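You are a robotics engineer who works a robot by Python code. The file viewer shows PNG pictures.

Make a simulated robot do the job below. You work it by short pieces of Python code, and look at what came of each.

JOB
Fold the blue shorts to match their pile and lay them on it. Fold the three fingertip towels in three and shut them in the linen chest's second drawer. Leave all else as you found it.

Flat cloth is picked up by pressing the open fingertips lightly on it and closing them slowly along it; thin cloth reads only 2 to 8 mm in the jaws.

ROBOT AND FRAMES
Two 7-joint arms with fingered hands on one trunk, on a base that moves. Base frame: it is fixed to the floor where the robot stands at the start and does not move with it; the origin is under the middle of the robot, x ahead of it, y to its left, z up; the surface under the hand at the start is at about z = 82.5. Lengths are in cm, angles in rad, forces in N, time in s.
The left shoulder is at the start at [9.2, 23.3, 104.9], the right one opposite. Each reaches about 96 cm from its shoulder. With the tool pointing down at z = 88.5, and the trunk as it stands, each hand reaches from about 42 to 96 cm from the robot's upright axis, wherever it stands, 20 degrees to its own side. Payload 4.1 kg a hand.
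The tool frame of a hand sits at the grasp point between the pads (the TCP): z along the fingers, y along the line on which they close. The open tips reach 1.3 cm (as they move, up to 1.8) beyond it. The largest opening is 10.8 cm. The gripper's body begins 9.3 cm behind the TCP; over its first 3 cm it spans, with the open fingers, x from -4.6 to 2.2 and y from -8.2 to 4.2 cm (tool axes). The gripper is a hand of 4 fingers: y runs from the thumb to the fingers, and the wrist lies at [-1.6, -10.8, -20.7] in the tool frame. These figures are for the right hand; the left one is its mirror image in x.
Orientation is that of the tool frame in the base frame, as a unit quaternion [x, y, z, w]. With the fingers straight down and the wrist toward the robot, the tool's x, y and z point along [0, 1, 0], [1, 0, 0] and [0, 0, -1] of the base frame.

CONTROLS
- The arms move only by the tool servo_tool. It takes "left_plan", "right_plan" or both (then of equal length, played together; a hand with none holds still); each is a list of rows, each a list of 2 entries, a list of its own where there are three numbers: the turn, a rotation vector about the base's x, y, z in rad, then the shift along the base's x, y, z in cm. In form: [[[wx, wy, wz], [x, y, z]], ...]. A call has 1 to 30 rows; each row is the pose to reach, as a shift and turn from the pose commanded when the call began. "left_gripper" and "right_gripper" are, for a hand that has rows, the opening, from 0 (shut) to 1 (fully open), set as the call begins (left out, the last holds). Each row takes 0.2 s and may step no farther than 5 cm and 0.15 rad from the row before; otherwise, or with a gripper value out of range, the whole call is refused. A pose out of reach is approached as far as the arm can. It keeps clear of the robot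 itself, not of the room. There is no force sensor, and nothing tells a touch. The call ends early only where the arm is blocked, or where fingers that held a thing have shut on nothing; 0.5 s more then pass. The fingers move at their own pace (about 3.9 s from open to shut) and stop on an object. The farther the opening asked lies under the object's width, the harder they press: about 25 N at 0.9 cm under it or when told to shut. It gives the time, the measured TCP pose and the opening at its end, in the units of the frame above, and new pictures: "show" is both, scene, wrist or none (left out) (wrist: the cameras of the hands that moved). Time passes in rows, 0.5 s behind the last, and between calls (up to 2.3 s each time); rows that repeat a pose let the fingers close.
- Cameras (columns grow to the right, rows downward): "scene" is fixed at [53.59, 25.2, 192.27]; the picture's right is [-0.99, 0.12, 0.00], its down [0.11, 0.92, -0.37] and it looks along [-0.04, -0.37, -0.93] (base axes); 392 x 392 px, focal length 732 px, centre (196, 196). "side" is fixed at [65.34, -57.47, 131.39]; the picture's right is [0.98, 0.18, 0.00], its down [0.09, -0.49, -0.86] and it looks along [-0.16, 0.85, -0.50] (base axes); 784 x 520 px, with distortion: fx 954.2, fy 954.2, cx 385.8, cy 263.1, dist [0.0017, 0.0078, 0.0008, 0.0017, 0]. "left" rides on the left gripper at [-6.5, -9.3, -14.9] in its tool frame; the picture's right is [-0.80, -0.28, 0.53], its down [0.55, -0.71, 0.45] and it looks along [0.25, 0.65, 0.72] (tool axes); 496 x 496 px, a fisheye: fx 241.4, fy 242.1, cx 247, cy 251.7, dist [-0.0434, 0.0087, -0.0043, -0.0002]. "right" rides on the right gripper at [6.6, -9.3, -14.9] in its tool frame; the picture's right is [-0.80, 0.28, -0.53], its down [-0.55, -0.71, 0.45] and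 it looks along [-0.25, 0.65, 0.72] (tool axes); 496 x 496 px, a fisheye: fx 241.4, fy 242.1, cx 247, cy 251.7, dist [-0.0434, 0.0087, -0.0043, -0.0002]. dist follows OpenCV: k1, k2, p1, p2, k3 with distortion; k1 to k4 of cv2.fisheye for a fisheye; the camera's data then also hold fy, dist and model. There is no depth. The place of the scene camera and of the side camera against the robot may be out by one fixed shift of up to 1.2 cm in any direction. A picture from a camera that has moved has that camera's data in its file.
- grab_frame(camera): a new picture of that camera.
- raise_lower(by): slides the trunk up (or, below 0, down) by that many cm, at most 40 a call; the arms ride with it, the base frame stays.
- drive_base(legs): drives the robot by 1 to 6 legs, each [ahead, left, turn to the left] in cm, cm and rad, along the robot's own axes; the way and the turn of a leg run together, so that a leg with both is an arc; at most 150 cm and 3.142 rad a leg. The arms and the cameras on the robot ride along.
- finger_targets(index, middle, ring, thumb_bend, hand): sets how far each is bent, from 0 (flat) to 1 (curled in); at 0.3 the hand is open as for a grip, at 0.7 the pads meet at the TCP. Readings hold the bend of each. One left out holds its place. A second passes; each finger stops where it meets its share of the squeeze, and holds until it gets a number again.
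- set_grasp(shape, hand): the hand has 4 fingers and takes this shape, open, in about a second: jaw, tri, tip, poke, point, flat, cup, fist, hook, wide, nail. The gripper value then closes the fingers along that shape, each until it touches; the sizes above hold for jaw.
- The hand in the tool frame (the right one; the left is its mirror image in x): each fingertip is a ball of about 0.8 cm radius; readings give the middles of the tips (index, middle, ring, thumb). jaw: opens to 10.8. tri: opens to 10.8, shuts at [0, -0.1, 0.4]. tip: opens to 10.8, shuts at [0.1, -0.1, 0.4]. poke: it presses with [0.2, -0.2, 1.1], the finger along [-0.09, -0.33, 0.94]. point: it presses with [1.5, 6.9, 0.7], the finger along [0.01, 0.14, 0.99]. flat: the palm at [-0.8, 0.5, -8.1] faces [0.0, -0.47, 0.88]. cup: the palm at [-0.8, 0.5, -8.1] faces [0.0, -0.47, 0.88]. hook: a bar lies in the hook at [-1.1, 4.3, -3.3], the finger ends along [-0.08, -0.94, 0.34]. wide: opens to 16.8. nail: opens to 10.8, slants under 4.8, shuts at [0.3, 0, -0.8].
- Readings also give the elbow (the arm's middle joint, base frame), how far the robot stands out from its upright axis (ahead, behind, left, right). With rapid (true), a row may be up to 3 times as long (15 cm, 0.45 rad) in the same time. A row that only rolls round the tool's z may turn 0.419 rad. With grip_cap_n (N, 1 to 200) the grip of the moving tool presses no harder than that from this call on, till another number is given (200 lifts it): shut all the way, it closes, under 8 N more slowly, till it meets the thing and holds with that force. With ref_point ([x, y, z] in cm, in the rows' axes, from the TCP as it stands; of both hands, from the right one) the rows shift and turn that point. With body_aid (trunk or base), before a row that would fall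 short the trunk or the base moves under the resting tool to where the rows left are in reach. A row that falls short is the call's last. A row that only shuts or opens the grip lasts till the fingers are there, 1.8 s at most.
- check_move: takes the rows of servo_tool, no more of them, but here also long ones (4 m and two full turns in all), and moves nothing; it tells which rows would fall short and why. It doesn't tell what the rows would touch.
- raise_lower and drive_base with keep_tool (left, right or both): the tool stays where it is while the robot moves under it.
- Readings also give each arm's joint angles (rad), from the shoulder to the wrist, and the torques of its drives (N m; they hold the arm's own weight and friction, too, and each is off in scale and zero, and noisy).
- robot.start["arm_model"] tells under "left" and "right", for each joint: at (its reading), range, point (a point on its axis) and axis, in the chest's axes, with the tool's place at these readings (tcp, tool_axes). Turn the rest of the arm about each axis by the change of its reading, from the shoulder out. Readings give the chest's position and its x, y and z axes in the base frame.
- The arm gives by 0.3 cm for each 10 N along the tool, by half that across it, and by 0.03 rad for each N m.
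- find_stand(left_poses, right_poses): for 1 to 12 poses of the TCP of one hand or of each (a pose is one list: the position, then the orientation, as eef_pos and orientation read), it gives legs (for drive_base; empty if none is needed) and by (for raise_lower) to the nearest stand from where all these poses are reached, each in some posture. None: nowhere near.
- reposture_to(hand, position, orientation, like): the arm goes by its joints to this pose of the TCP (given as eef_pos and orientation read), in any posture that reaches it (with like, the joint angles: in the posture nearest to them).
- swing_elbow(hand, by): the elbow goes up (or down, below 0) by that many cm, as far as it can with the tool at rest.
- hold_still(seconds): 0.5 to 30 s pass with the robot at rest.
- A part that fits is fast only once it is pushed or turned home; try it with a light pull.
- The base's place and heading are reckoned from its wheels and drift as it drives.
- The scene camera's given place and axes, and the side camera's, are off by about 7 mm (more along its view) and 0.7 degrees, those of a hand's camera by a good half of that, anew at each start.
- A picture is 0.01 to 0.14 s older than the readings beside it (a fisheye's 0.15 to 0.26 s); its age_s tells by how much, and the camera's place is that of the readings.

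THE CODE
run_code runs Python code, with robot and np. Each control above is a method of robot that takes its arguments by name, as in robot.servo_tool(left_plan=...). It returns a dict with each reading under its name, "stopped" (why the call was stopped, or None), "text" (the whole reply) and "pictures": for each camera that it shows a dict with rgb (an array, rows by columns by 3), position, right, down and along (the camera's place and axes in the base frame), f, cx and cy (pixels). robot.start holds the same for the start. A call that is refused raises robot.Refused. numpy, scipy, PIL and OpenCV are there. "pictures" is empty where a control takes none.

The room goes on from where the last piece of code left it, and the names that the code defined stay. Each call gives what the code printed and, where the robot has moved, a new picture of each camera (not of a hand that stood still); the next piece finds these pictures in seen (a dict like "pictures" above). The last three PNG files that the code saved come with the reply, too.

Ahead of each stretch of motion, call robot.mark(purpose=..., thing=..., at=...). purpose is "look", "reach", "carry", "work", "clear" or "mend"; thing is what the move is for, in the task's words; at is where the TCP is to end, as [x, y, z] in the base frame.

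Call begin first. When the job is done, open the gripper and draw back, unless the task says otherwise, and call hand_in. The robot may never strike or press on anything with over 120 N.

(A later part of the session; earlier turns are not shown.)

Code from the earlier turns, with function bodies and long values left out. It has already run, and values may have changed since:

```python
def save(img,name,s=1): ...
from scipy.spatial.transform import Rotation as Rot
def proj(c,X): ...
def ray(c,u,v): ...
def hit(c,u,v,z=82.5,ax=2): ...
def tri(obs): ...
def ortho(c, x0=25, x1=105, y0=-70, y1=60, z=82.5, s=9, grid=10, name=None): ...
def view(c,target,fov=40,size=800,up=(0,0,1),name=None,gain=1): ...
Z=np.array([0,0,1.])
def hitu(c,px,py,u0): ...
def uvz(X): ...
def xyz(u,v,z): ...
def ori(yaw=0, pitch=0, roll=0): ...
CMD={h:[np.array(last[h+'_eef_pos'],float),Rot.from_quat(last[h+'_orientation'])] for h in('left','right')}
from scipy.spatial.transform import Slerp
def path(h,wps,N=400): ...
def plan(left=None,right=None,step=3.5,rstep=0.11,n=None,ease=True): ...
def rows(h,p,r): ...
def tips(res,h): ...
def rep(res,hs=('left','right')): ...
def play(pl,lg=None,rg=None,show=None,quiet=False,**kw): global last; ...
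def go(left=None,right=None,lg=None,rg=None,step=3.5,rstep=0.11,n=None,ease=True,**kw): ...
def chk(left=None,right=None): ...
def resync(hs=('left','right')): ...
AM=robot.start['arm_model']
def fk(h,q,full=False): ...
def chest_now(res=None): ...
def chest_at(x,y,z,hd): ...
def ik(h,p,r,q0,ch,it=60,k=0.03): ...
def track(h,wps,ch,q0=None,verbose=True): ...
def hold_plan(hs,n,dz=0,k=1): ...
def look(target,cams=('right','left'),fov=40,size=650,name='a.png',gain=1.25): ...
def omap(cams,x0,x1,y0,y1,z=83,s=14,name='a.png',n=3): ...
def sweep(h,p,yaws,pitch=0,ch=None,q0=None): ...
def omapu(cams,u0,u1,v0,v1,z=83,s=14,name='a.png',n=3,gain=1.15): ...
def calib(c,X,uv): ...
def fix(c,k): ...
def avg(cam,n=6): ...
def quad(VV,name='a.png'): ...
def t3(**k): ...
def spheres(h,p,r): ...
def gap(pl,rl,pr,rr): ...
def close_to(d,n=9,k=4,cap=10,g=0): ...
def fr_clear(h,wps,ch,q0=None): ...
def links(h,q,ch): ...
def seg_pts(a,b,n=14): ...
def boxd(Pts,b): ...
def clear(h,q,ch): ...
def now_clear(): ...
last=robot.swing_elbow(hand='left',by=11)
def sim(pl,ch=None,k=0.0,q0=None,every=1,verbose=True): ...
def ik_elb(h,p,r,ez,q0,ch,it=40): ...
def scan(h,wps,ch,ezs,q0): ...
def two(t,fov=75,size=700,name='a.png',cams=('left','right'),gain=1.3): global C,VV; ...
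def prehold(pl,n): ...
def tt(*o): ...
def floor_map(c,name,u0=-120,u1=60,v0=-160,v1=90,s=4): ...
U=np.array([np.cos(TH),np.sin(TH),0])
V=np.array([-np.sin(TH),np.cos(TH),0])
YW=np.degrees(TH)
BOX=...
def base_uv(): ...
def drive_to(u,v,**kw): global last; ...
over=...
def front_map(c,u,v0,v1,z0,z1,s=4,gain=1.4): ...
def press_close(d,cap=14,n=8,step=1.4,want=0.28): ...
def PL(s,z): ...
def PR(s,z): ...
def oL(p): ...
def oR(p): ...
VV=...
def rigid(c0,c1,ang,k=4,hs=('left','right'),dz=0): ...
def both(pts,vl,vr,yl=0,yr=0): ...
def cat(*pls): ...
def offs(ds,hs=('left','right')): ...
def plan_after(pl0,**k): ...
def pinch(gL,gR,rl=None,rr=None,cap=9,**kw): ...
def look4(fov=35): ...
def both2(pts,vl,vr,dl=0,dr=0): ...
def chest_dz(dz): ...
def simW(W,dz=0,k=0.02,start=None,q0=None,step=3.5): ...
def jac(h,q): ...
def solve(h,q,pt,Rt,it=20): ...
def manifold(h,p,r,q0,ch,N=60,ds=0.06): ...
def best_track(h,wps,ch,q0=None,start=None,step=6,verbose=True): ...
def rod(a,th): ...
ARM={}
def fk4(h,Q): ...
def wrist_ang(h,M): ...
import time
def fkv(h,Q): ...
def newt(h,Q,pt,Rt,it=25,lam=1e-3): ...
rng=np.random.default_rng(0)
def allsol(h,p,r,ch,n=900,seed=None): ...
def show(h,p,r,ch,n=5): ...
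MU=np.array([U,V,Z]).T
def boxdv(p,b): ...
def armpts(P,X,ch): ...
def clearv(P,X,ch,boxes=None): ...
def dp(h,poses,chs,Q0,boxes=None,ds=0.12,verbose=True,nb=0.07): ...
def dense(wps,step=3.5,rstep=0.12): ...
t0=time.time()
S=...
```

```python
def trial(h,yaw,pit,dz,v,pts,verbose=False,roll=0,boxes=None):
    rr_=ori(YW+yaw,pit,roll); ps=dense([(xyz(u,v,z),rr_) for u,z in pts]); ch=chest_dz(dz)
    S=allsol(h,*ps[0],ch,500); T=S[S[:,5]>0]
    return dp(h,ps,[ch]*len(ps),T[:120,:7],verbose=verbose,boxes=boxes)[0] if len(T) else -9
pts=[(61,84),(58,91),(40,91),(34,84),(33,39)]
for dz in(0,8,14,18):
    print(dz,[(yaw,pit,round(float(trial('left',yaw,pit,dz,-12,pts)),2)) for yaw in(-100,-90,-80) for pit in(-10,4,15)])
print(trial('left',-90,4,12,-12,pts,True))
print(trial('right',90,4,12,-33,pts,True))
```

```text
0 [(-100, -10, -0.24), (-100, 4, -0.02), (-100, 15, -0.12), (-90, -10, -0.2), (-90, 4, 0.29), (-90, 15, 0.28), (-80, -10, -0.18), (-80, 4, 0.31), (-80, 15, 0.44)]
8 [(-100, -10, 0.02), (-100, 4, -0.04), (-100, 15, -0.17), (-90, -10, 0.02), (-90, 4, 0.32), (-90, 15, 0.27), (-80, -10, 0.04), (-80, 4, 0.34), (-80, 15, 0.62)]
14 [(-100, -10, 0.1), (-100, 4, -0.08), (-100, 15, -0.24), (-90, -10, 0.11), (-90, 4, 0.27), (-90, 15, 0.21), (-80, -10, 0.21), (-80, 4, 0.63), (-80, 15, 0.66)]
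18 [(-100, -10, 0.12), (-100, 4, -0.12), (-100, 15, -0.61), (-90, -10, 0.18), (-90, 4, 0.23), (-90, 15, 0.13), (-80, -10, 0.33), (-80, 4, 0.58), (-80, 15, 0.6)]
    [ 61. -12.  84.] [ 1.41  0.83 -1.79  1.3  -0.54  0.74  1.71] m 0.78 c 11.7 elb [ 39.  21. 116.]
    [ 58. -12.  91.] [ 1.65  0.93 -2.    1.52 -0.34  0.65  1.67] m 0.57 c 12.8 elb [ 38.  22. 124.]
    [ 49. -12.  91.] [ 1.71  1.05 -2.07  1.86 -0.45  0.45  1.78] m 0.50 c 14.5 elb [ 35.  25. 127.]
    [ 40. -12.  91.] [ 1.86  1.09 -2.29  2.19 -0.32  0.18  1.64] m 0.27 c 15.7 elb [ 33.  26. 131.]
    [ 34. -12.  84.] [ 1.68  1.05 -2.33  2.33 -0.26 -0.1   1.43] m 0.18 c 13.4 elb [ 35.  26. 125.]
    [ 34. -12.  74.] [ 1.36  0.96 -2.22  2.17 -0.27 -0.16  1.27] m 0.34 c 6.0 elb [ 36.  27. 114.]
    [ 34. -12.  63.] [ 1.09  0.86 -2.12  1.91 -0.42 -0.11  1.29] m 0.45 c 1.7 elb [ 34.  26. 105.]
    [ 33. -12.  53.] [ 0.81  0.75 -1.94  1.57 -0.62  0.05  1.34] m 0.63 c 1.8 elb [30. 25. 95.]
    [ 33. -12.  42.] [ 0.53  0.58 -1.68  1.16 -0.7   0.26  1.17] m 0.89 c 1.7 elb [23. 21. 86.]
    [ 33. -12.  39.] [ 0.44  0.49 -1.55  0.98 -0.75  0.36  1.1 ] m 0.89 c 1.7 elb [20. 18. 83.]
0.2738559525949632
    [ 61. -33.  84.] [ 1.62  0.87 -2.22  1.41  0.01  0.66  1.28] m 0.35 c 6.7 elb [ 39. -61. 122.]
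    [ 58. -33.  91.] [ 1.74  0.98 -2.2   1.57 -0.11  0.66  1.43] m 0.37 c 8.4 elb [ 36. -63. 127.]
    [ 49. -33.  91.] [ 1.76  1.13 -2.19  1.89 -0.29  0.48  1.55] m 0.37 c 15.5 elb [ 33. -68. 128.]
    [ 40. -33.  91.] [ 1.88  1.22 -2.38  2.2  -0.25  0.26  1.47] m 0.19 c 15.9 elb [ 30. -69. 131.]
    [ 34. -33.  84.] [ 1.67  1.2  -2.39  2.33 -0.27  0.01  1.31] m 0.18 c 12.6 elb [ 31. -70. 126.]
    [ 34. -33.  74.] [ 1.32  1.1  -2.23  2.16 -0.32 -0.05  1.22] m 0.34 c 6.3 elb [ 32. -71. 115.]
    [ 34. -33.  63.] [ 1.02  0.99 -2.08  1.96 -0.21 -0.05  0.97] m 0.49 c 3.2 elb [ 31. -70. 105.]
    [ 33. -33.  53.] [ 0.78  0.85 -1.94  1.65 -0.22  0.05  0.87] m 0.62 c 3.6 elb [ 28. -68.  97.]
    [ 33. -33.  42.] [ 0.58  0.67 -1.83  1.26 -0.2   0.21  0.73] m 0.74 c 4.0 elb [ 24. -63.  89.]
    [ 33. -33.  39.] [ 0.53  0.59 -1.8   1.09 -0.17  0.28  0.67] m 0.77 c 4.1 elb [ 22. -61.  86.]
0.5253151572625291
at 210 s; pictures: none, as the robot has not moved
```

```python
def trial2(h,yaw,pit,dz,v,pts,verbose=False,roll=0,boxes=None,sel=lambda S:(S[:,5]>0)&(S[:,4]<0)&(S[:,6]<0.3)):
    rr_=ori(YW+yaw,pit,roll); ps=dense([(xyz(u,v,z),rr_) for u,z in pts]); ch=chest_dz(dz)
    S=allsol(h,*ps[0],ch,400); T=S[sel(S)]
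    return dp(h,ps,[ch]*len(ps),T[:100,:7],verbose=verbose,boxes=boxes)[0] if len(T) else -9
t0=time.time()
pts=[(58,84),(56,91),(41,91),(35,84),(33,39)]
for dz in(-15,0,14):
    for roll in(-25,0,25):
        print(dz,roll,[(yaw,pit,round(float(trial2('left',yaw,pit,dz,-13,pts,roll=roll)),2)) for yaw in(-50,-25,0,25) for pit in(-15,10)])
print(time.time()-t0)
```

```text
-15 -25 [(-50, -15, -9.0), (-50, 10, -9.0), (-25, -15, -0.4), (-25, 10, -0.19), (0, -15, 0.24), (0, 10, -0.84), (25, -15, -0.16), (25, 10, -0.4)]
-15 0 [(-50, -15, -9.0), (-50, 10, -9.0), (-25, -15, -0.27), (-25, 10, -0.59), (0, -15, 0.08), (0, 10, -0.18), (25, -15, 0.14), (25, 10, 0.01)]
-15 25 [(-50, -15, 0.12), (-50, 10, -0.71), (-25, -15, 0.41), (-25, 10, -0.18), (0, -15, 0.23), (0, 10, 0.0), (25, -15, -0.31), (25, 10, 0.06)]
0 -25 [(-50, -15, -9.0), (-50, 10, -9.0), (-25, -15, -0.15), (-25, 10, -0.12), (0, -15, 0.31), (0, 10, -0.75), (25, -15, -0.47), (25, 10, -0.33)]
0 0 [(-50, -15, -9.0), (-50, 10, -0.0), (-25, -15, 0.26), (-25, 10, -0.5), (0, -15, 0.21), (0, 10, -0.14), (25, -15, 0.01), (25, 10, 0.05)]
0 25 [(-50, -15, 0.09), (-50, 10, -0.84), (-25, -15, 0.12), (-25, 10, -0.13), (0, -15, -0.01), (0, 10, 0.17), (25, -15, -0.3), (25, 10, 0.21)]
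14 -25 [(-50, -15, -9.0), (-50, 10, -9.0), (-25, -15, -0.24), (-25, 10, 0.41), (0, -15, 0.56), (0, 10, -0.2), (25, -15, -0.42), (25, 10, -0.32)]
14 0 [(-50, -15, -9.0), (-50, 10, 0.15), (-25, -15, 0.12), (-25, 10, -0.56), (0, -15, 0.37), (0, 10, -0.25), (25, -15, 0.45), (25, 10, 0.49)]
14 25 [(-50, -15, 0.21), (-50, 10, -9.0), (-25, -15, 0.55), (-25, 10, -0.35), (0, -15, 0.4), (0, 10, 0.37), (25, -15, -0.29), (25, 10, 0.6)]
14.56125259399414
at 210 s; pictures: none, as the robot has not moved
```

```python
def trial3(h,wps,dz,sel,verbose=False):
    ps=dense(wps); ch=chest_dz(dz); S=allsol(h,*ps[0],ch,500); T=S[sel(S)]
    return dp(h,ps,[ch]*len(ps),T[:120,:7],verbose=verbose)[0] if len(T) else -9
fl=lambda S:(S[:,5]<0)&(S[:,4]>0)&(S[:,6]>0)
mk=lambda L,v=-13:[(xyz(u,v,z),ori(YW,p)) for u,z,p in L]
for dz in(-10,0,10,20):
    print(dz,'hang',round(trial3('left',mk([(77,84,4),(66,102,10),(50,116,15),(41,117,15),(39.5,109,10),(69,96,8)]),dz,fl),2),
      'hang47',round(trial3('left',mk([(77,84,4),(66,102,10),(47,116,10),(69,96,8)]),dz,fl),2),
      'fold',round(trial3('left',mk([(69,96,8),(61,86,28),(53,91,12),(47,84,4),(55,92,-14),(64,86.6,-30)]),dz,fl),2))
```

```text
-10 hang 0.57 hang47 1.31 fold 0.08
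0 hang -0.17 hang47 0.82 fold 0.1
10 hang -0.58 hang47 0.22 fold 0.43
20 hang -0.6 hang47 -0.04 fold 1.04
at 210 s; pictures: none, as the robot has not moved
```

```python
omapu(['left','right'],66,98,-52,4,z=82.8,s=15,name='a.png',n=4)
two(xyz(78,-22,83.5),fov=60,size=850,name='b.png')
```

```text
at 210 s; pictures: a.png, b.png
```

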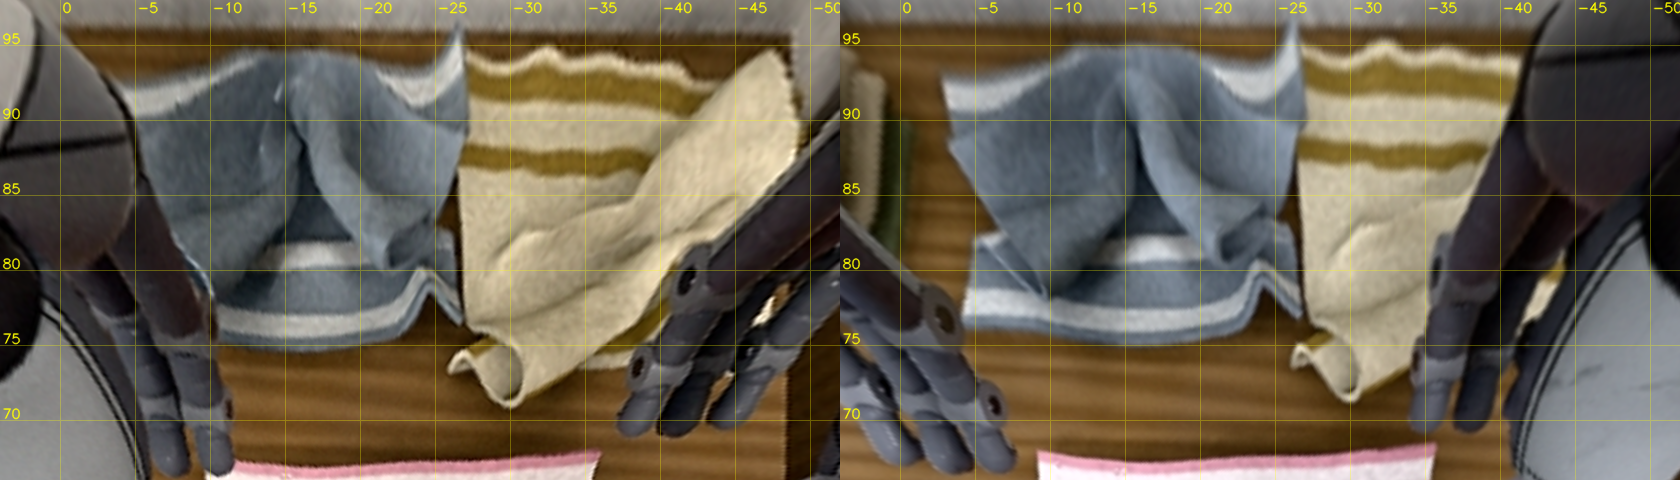

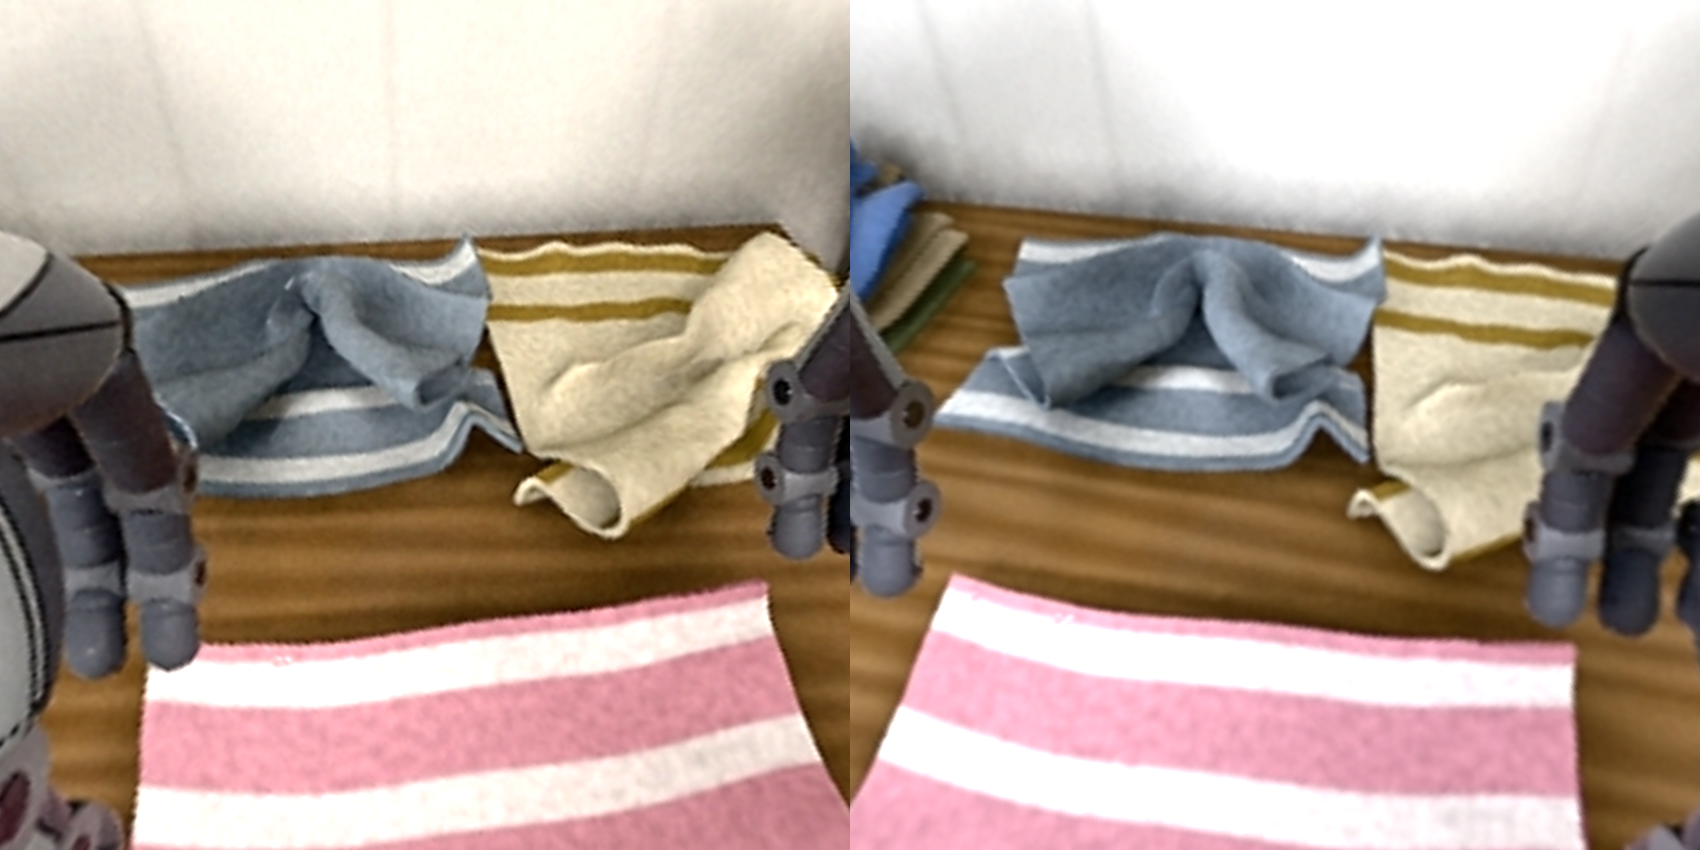

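```python
for n,a,b in [('pleat',(470,420),(468,420)),('Rcorner',(522,452),(517,461)),('Rnose',(420,409),(425,401)),('Rnosetop',(423,381),(430,372)),('Rnoseright',(470,366),(488,362)),('pleatbase',(445,472),(440,468)),('ycorner',(516,503),(499,518)),('ytop',(527,482),(510,493)),('yroll',(612,538),(588,570)),('ystripe',(492,371),(508,373))]:
    print(n,t3(left=a,right=b))
for n,b in [('Lcorner',(84,425)),('Lnose',(197,407)),('Lnosetop',(178,365)),('Lstripe',(140,350))]:
    print(n,[uvz(hit(VV['right'],*b,z=z)).round(1) for z in(82.8,84,85.5)])
look({'right':xyz(79,-7,83.5),'right2':xyz(78,-24,83.5),'left':xyz(79,-10,83.5),'left2':xyz(78,-24,83.5)},fov=26,size=600,name='a.png')
```

```text
pleat (array([ 77.5, -24.2,  84.5]), array([0.2, 0.2]))
Rcorner (array([ 76.4, -26.8,  83. ]), array([0.22, 0.22]))
Rnose (array([ 79.1, -21.8,  83.8]), array([0.18, 0.18]))
Rnosetop (array([ 79.5, -22. ,  85.5]), array([0.22, 0.22]))
Rnoseright (array([ 81.7, -24.8,  84.3]), array([0.3, 0.3]))
pleatbase (array([ 76.9, -22.9,  81.2]), array([0.2, 0.2]))
ycorner (array([ 74.1, -26.2,  81.6]), array([0.07, 0.07]))
ytop (array([ 74.2, -26.5,  83.4]), array([0.2, 0.2]))
yroll (array([ 71.8, -30.4,  81.5]), array([0.15, 0.15]))
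ystripe (array([ 81.1, -25.9,  84.4]), array([0.24, 0.24]))
Lcorner [array([76.1, -4.4, 82.8]), array([75.1, -5.3, 84. ]), array([73.9, -6.4, 85.5])]
Lnose [array([78.2, -9.8, 82.8]), array([ 77.1, -10.4,  84. ]), array([ 75.8, -11.3,  85.5])]
Lnosetop [array([81.1, -7.6, 82.8]), array([79.9, -8.4, 84. ]), array([78.5, -9.3, 85.5])]
Lstripe [array([82. , -5. , 82.8]), array([80.8, -5.9, 84. ]), array([79.3, -7. , 85.5])]
at 210 s; pictures: a.png
```

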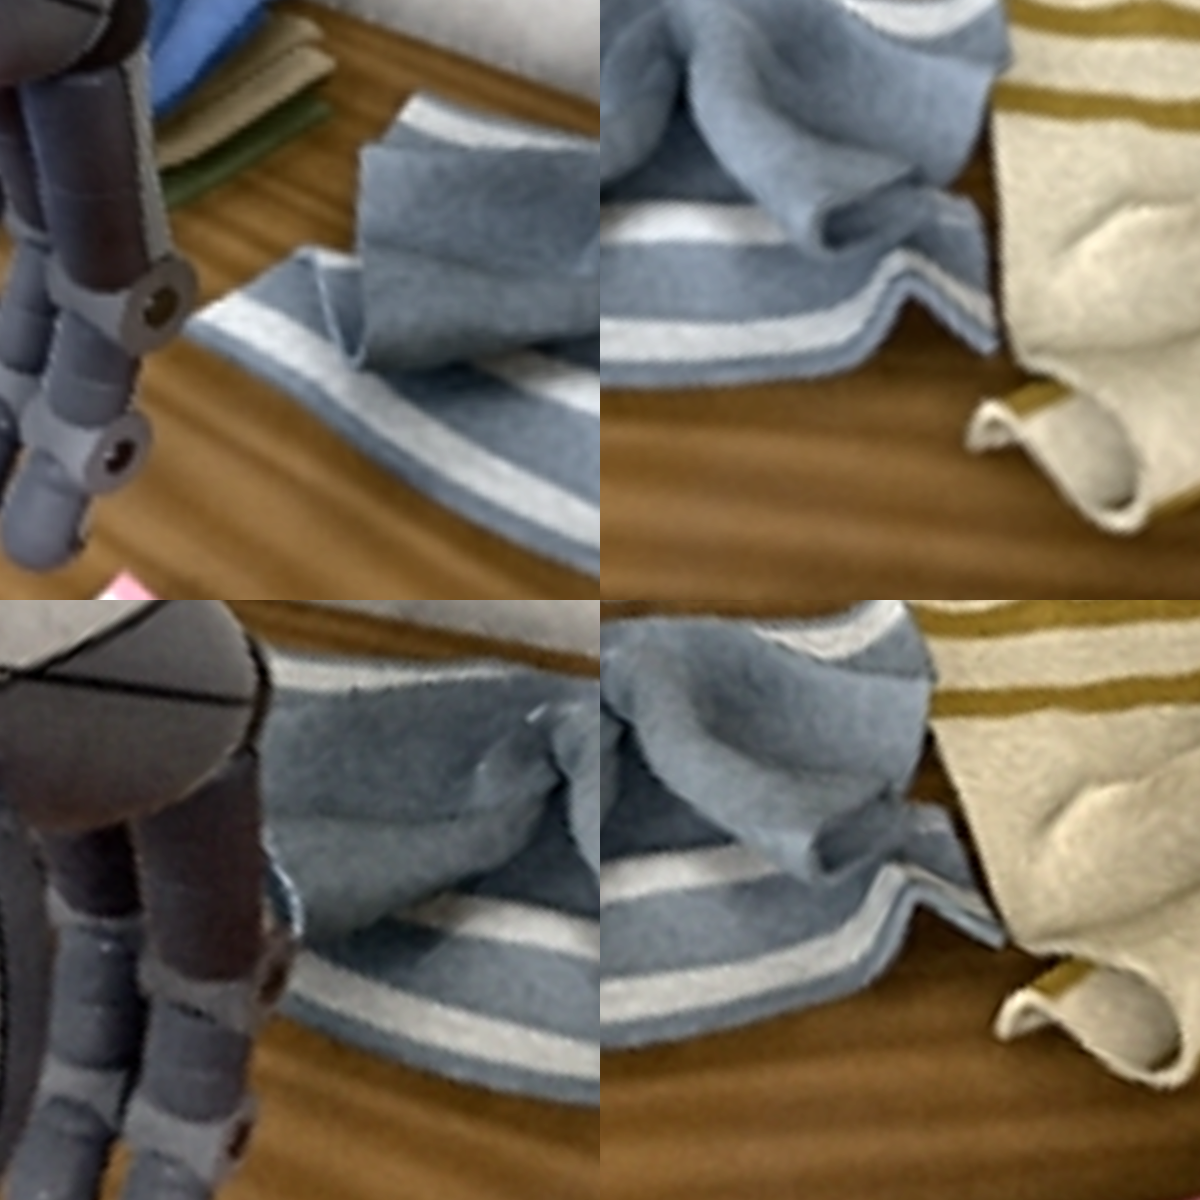

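```python
r0=ori(YW,0)
pP=xyz(60.8,-14.5,84.15)
robot.mark(purpose='reach',thing='pink fingertip towel',at=pP.tolist())
go(left=[(xyz(60.6,-14.3,88),r0),(pP,r0)],step=2.2,lg=0.42)
```

```text
left pos [55.09, -29.4, 84.57] err [0.01 0.15 0.42] [-0.006  0.001 -0.003] w 4.58 bend [0.54, 0.53, 0.53, 0.53] elbow [40.5, 4.0, 121.5]
   tips [[57.82, -30.87, 84.14], [58.21, -29.16, 84.26], [58.71, -27.49, 84.58], [52.2, -28.35, 84.27]] tq [15.45, 3.91, 6.52, -2.27, 0.47, -0.13, 0.01] q [1.946, 0.789, -1.868, 1.696, -1.838, 0.953, -1.672]
at 211 s; pictures: scene, left, side
```

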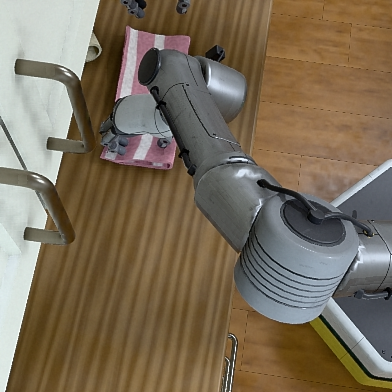

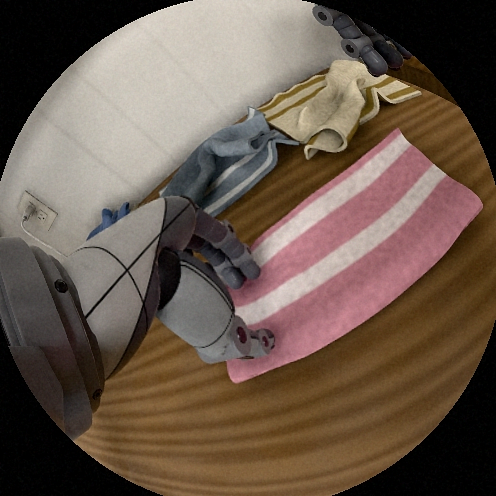

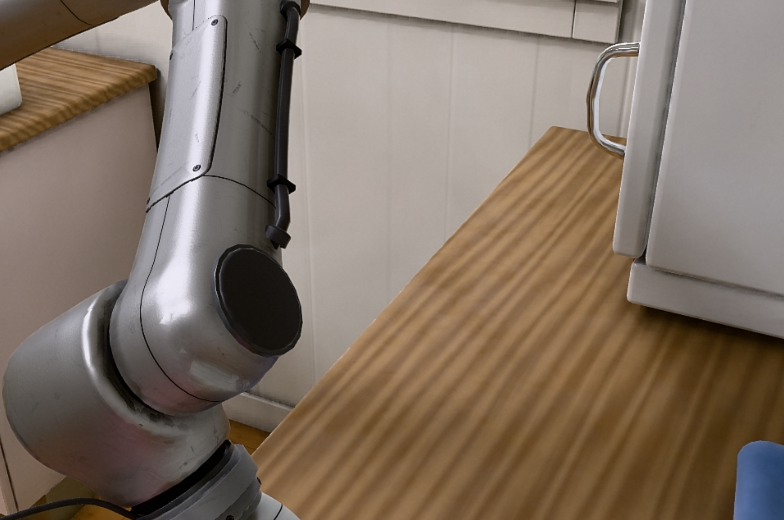

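```python
Wl=[(xyz(63.3,-3,84.25),ori(YW-1,0)),(xyz(64.3,8,84.25),ori(YW-2,0)),(xyz(64.5,19,84.25),ori(YW-2,0))]
pl=plan(left=Wl,step=2.6); s=sim(pl); r=chk(left=Wl)
robot.mark(purpose='carry',thing='pink fingertip towel',at=Wl[-1][0].tolist())
play(pl); now_clear()
omapu(['scene','left'],48,86,-12,32,z=83.5,s=15,name='a.png')
```

```text
left clear {} minmarg 0.33 j7 maxerr 0.0 end q [ 1.73  1.39 -1.95  1.51 -1.48  0.63 -2.67] elb [ 25.  34. 117.]
every row is in reach
left fingertips at the last pose, as now bent (base frame): [[69.9, 0.4, 83.8], [70.4, 2.1, 83.8], [71.0, 3.8, 84.2], [64.4, 3.2, 83.9]]
left pos [67.23, 1.94, 84.61] err [0.02 0.05 0.36] [-0.008 -0.003 -0.003] w 4.38 bend [0.53, 0.53, 0.53, 0.55] elbow [32.8, 26.7, 116.7]
   tips [[69.8, 0.2, 84.13], [70.36, 2.07, 84.31], [71.04, 3.76, 84.6], [64.38, 3.09, 84.29]] tq [12.58, 3.37, 6.23, -2.85, -0.22, 0.22, -0.07] q [1.728, 1.408, -1.936, 1.529, -1.487, 0.628, -2.676]
left {}
right {'cab': 7.8}
at 215 s; pictures: scene, left, side, a.png
```

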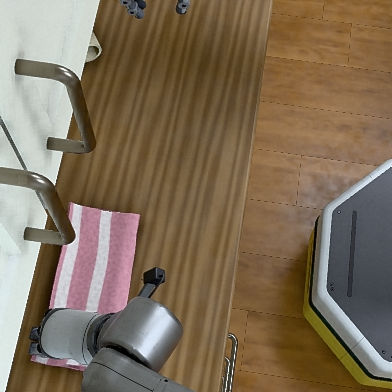

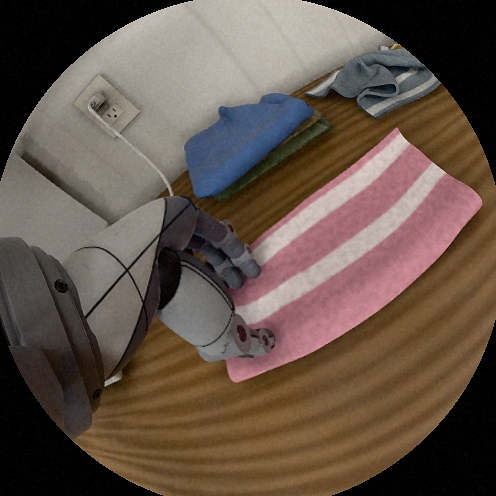

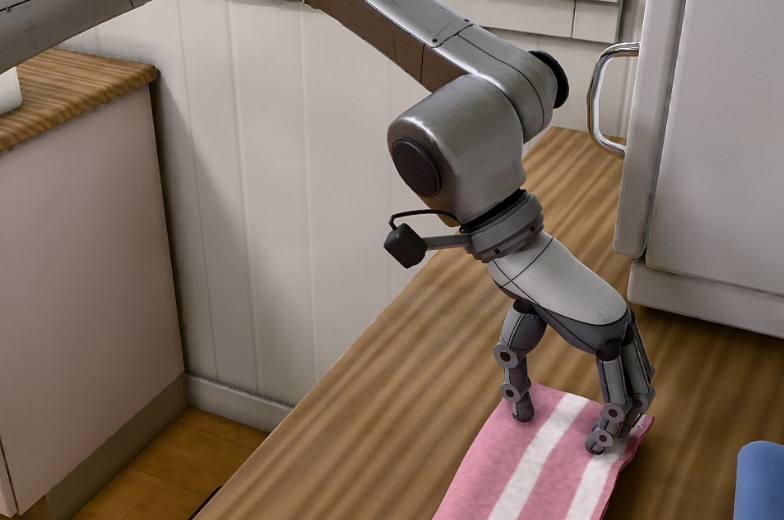

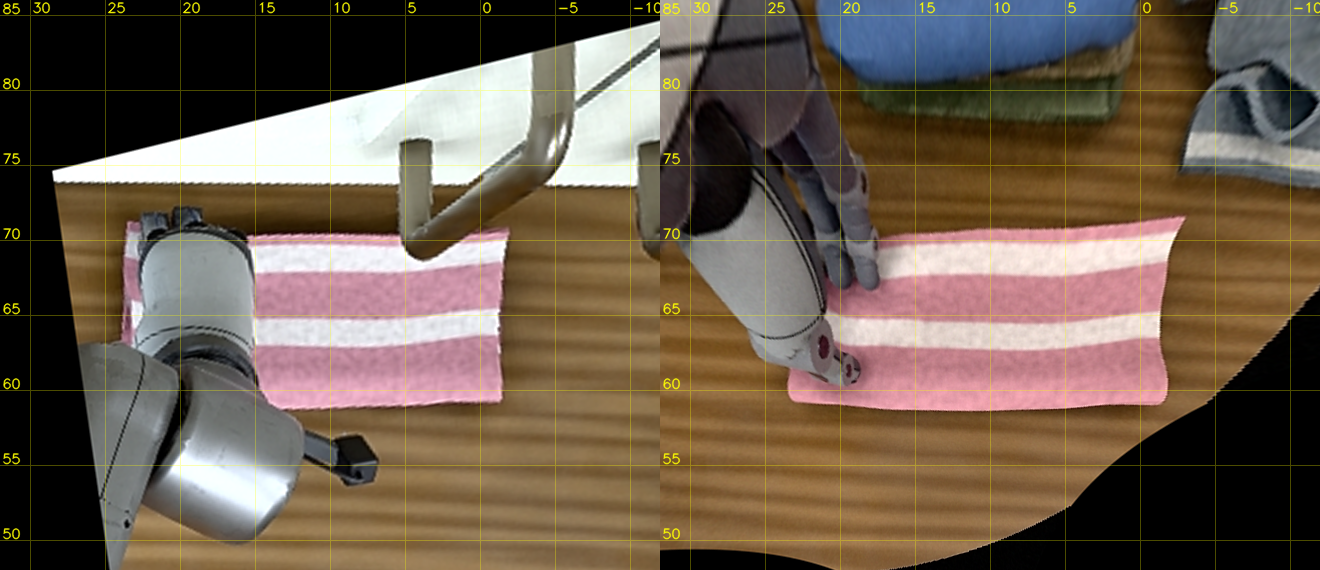

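```python
rl=ori(YW+10,4); rr=ori(YW,4)
gL=xyz(77.0,-6.2,89); gR=xyz(77.0,-24.8,89)
print(gap(gL,rl,gR,rr))
Wl=[(CMD['left'][0]+[0,0,4.5],CMD['left'][1]),(xyz(70,6,92.5),ori(YW+4,2)),(gL,rl)]
Wr=[(xyz(62,-31.3,95),ori(YW,-6)),(xyz(71,-27.5,93.5),ori(YW,0)),(gR,rr)]
r=chk(Wl,Wr); pl=plan(Wl,Wr,step=3.2); s=sim(pl)
if 'short' not in r['text']:
    robot.mark(purpose='reach',thing='blue-grey fingertip towel',at=gL.tolist())
    play(pl,lg=0.30,rg=0.27); now_clear()
    over('a.png',z=82.8,half=9,s=38)
    look({'left':xyz(79,-7,83.5),'right':xyz(79,-7,83.5),'left2':xyz(78,-24,83.5),'right2':xyz(78,-24,83.5)},fov=36,size=600,name='b.png')
```

```text
-1.2690407804409602
every row is in reach
left fingertips at the last pose, as now bent (base frame): [[75.9, -26.7, 88.7], [76.0, -24.8, 88.8], [76.2, -23.0, 89.2], [69.9, -25.0, 88.5]]
right fingertips at the last pose, as now bent (base frame): [[71.5, -43.7, 88.8], [71.0, -45.4, 88.8], [70.6, -47.1, 89.2], [64.9, -43.1, 88.5]]
left clear {} minmarg 0.28 j7 maxerr 0.0 end q [ 1.87  0.73 -1.92  1.11 -1.61  0.88 -2.08] elb [ 40.  13. 119.]
right clear {} minmarg 0.74 j3 maxerr 0.0 end q [ 1.85  0.6  -1.82  1.02 -1.58  0.86 -2.22] elb [ 41. -48. 117.]
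left pos [72.93, -25.58, 88.94] err [ 0.07  0.08 -0.06] [0.    0.002 0.002] w 3.25 bend [0.59, 0.58, 0.58, 0.58] elbow [41.6, 2.8, 119.1]
   tips [[75.15, -26.72, 88.63], [75.38, -24.82, 88.67], [75.53, -23.04, 89.08], [70.5, -25.14, 88.46]] tq [21.51, 7.32, 8.05, -4.37, 0.12, -0.26, 0.07] q [1.883, 0.744, -1.916, 1.138, -1.618, 0.883, -2.066]
right pos [68.26, -43.7, 88.93] err [ 0.15 -0.05 -0.07] [0.005 0.005 0.003] w 3.15 bend [0.6, 0.6, 0.59, 0.58] elbow [27.2, -57.6, 117.4]
   tips [[70.62, -43.56, 88.7], [70.13, -45.16, 88.62], [69.8, -47.04, 89.08], [66.0, -43.22, 88.51]] tq [27.32, 9.33, 6.82, -2.77, 0.23, -0.62, 0.22] q [1.855, 0.614, -1.824, 1.044, -1.585, 0.86, -2.213]
left {}
right {}
at 219 s; pictures: scene, right, left, side, a.png, b.png
```

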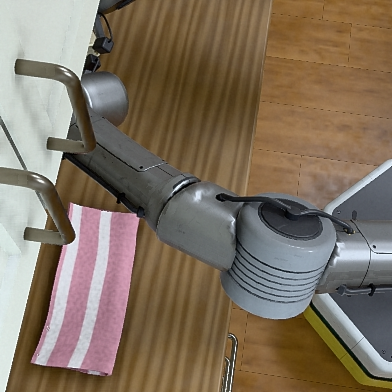

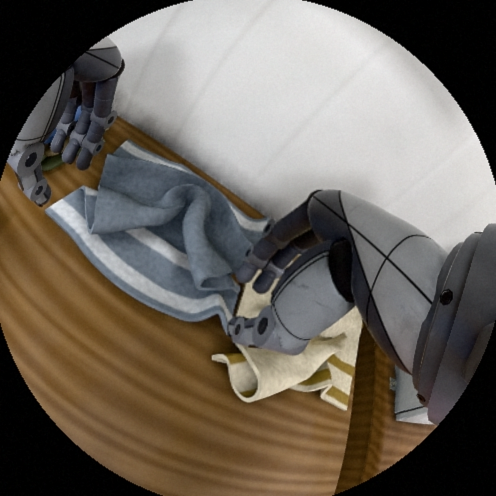

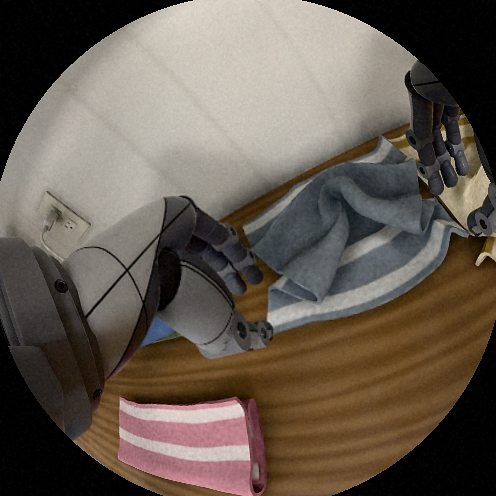

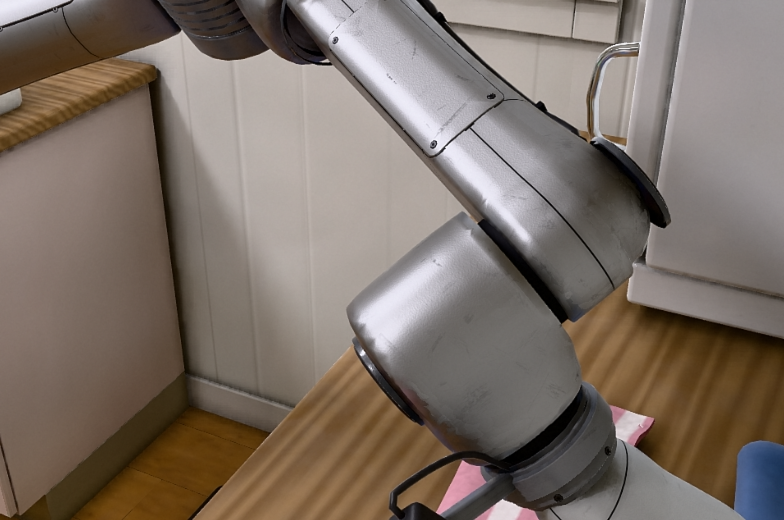

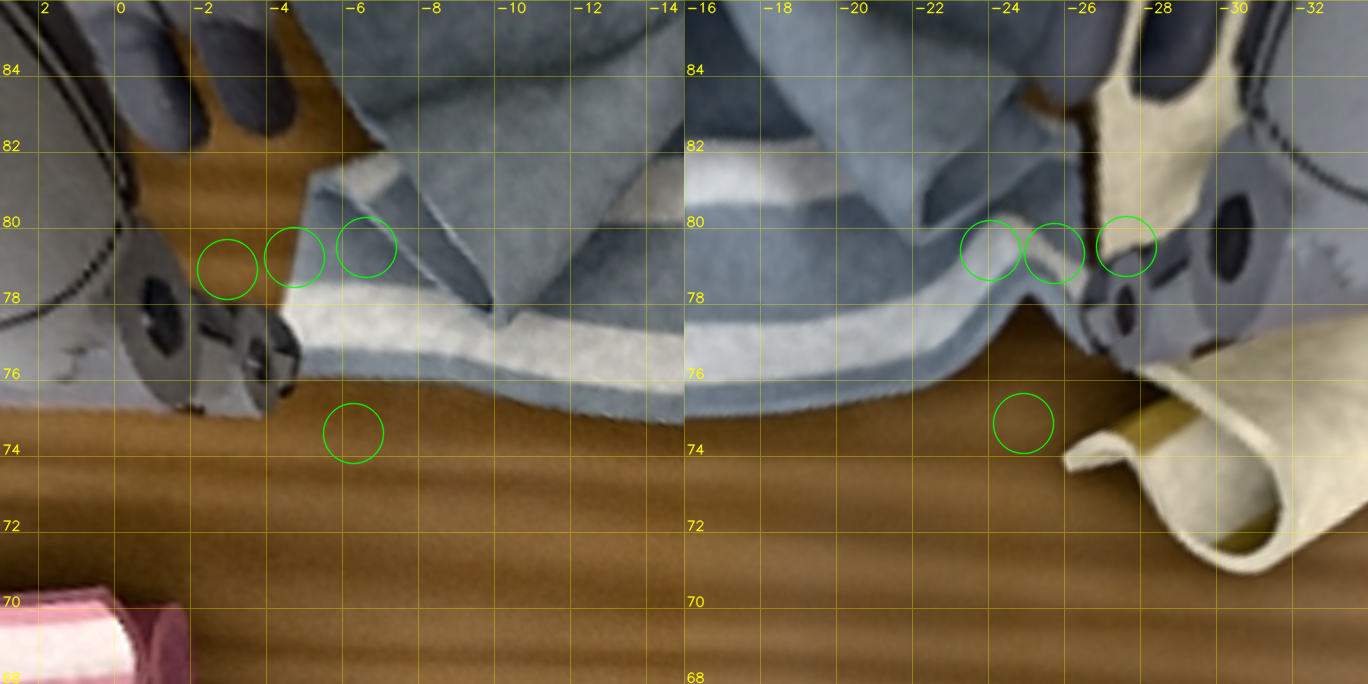

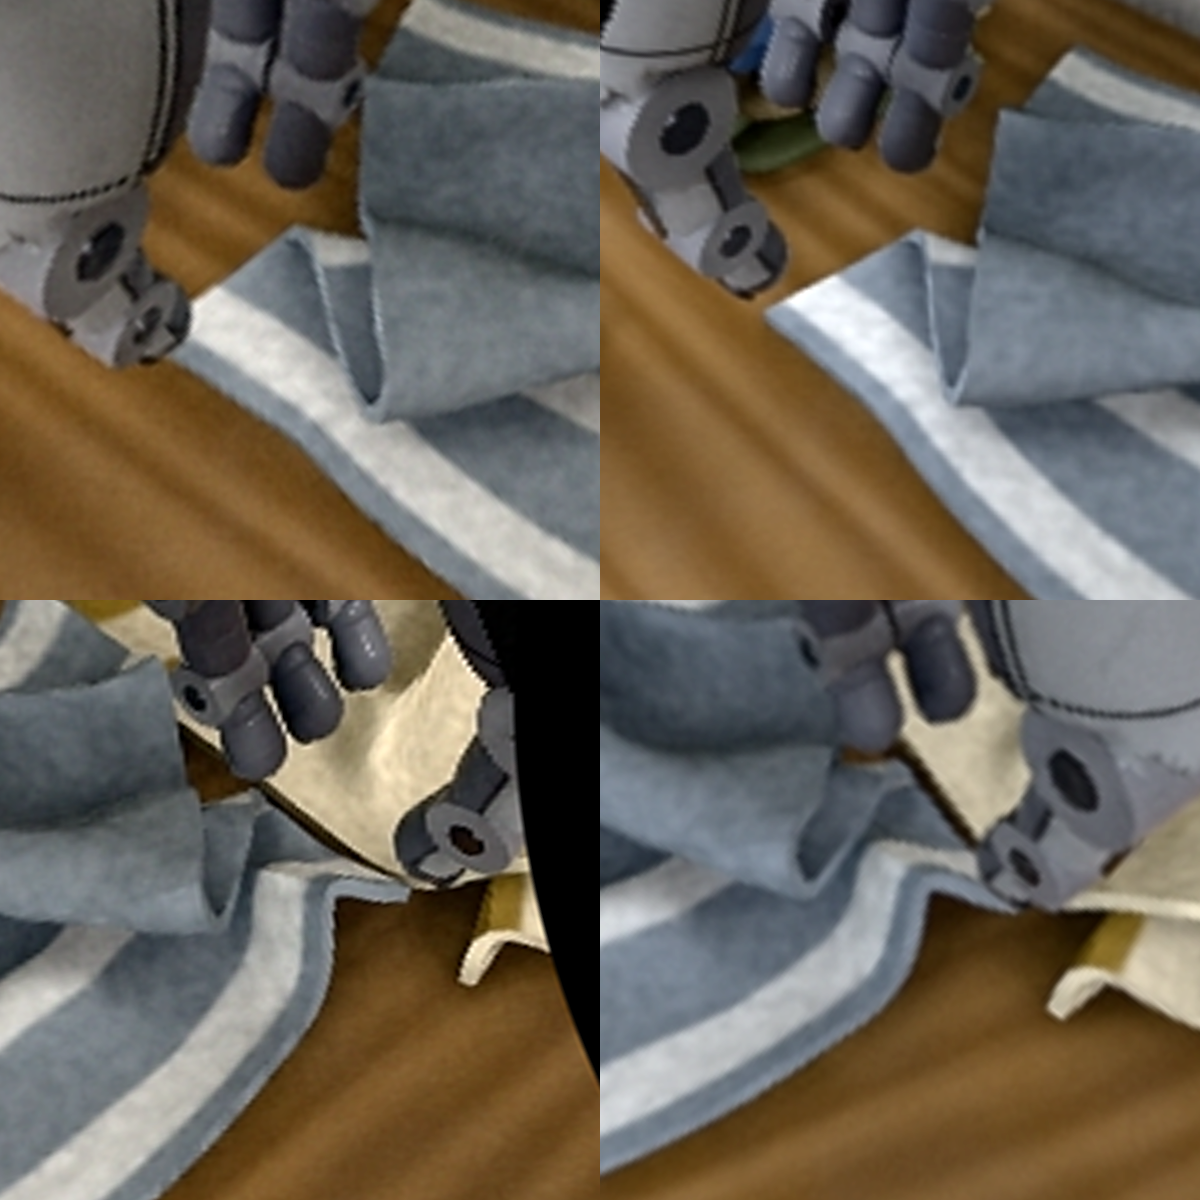

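```python
gL=xyz(77.3,-6.1,83.68); gR=xyz(77.3,-24.7,83.68)
robot.mark(purpose='reach',thing='blue-grey fingertip towel',at=gL.tolist())
pinch(gL,gR,rl,rr,cap=10,lg=0.27); look4(36)
```

```text
{'left': np.float64(0.30999999999998806), 'right': np.float64(0.28999999999999204)}
left pos [73.27, -25.59, 83.93] err [0.09 0.05 0.25] [-0.001  0.    -0.001] w 0.0 bend [0.69, 0.71, 0.71, 0.7] elbow [42.5, 2.0, 116.4]
   tips [[74.3, -26.43, 83.64], [73.76, -24.75, 83.56], [73.88, -23.0, 83.98], [73.28, -25.93, 83.76]] tq [18.2, 5.63, 6.05, -2.69, 0.46, 0.01, 0.04] q [1.817, 0.707, -1.934, 1.122, -1.679, 0.824, -2.005]
right pos [68.55, -43.56, 84.03] err [0.12 0.07 0.35] [ 0.003 -0.002  0.003] w 0.0 bend [0.69, 0.7, 0.71, 0.7] elbow [28.3, -57.1, 114.7]
   tips [[69.9, -43.06, 83.77], [68.86, -44.64, 83.55], [68.25, -46.23, 83.89], [67.99, -43.29, 83.55]] tq [22.03, 8.28, 4.23, -1.33, 0.38, 0.37, 0.08] q [1.796, 0.576, -1.848, 1.03, -1.644, 0.803, -2.157]
at 224 s; pictures: scene, right, left, side, a.png
```

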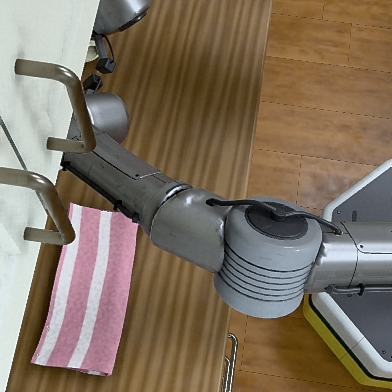

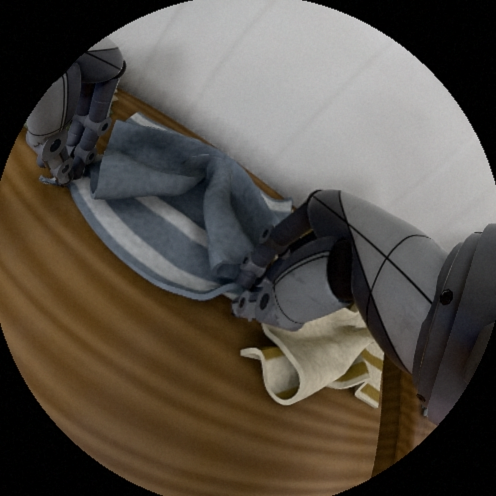

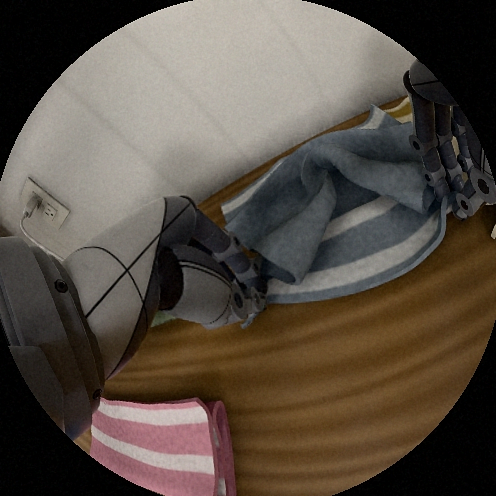

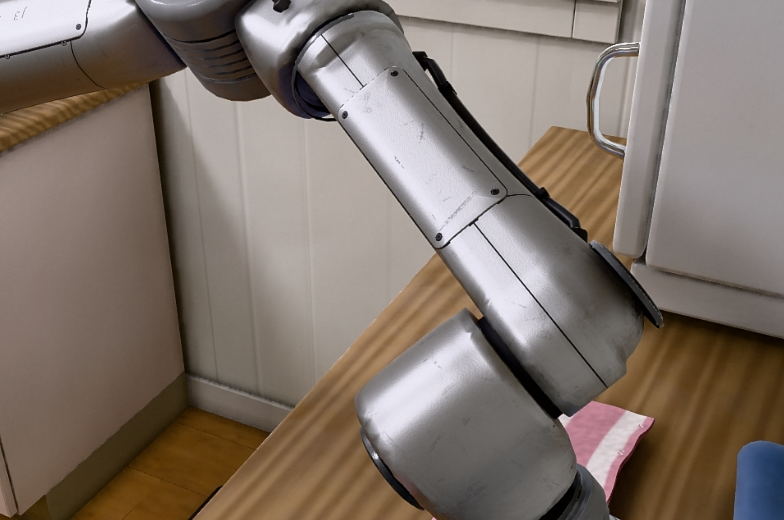

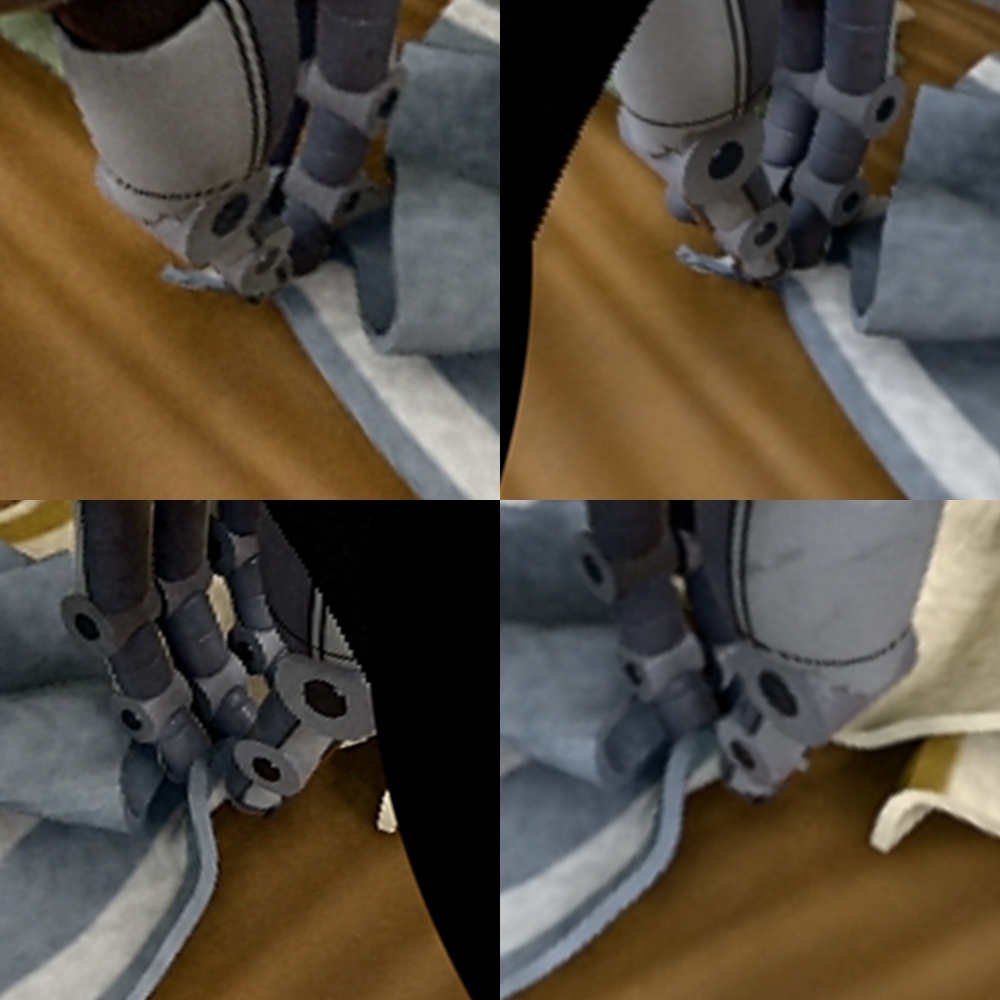

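```python
robot.mark(purpose='work',thing='blue-grey fingertip towel',at=(CMD['left'][0]+xyz(-1.5,0,3.5)).tolist())
play(offs([(0,0,0.7),(-0.2,0,1.6),(-0.7,0,2.6),(-1.5,0,3.5)])); look4(40)
```

```text
left pos [71.82, -25.14, 87.15] err [ 0.09  0.12 -0.03] [-0.    -0.001  0.002] w 0.0 bend [0.68, 0.72, 0.71, 0.7] elbow [41.6, 3.2, 119.1]
   tips [[72.85, -25.98, 86.86], [72.02, -24.1, 86.87], [72.52, -22.45, 87.2], [71.93, -25.49, 86.97]] tq [21.45, 6.8, 8.51, -4.51, 0.24, -0.22, 0.08] q [1.883, 0.752, -1.946, 1.201, -1.658, 0.857, -1.991]
right pos [67.04, -43.29, 87.17] err [ 0.06 -0.05 -0.01] [0.003 0.001 0.003] w 0.0 bend [0.68, 0.69, 0.71, 0.7] elbow [27.11, -58.0, 117.3]
   tips [[68.47, -42.87, 86.99], [67.35, -44.37, 86.68], [66.74, -45.96, 87.03], [66.71, -43.04, 86.83]] tq [26.38, 8.86, 7.3, -3.27, 0.3, -0.42, 0.12] q [1.85, 0.625, -1.84, 1.114, -1.639, 0.845, -2.131]
at 225 s; pictures: scene, right, left, side, a.png
```

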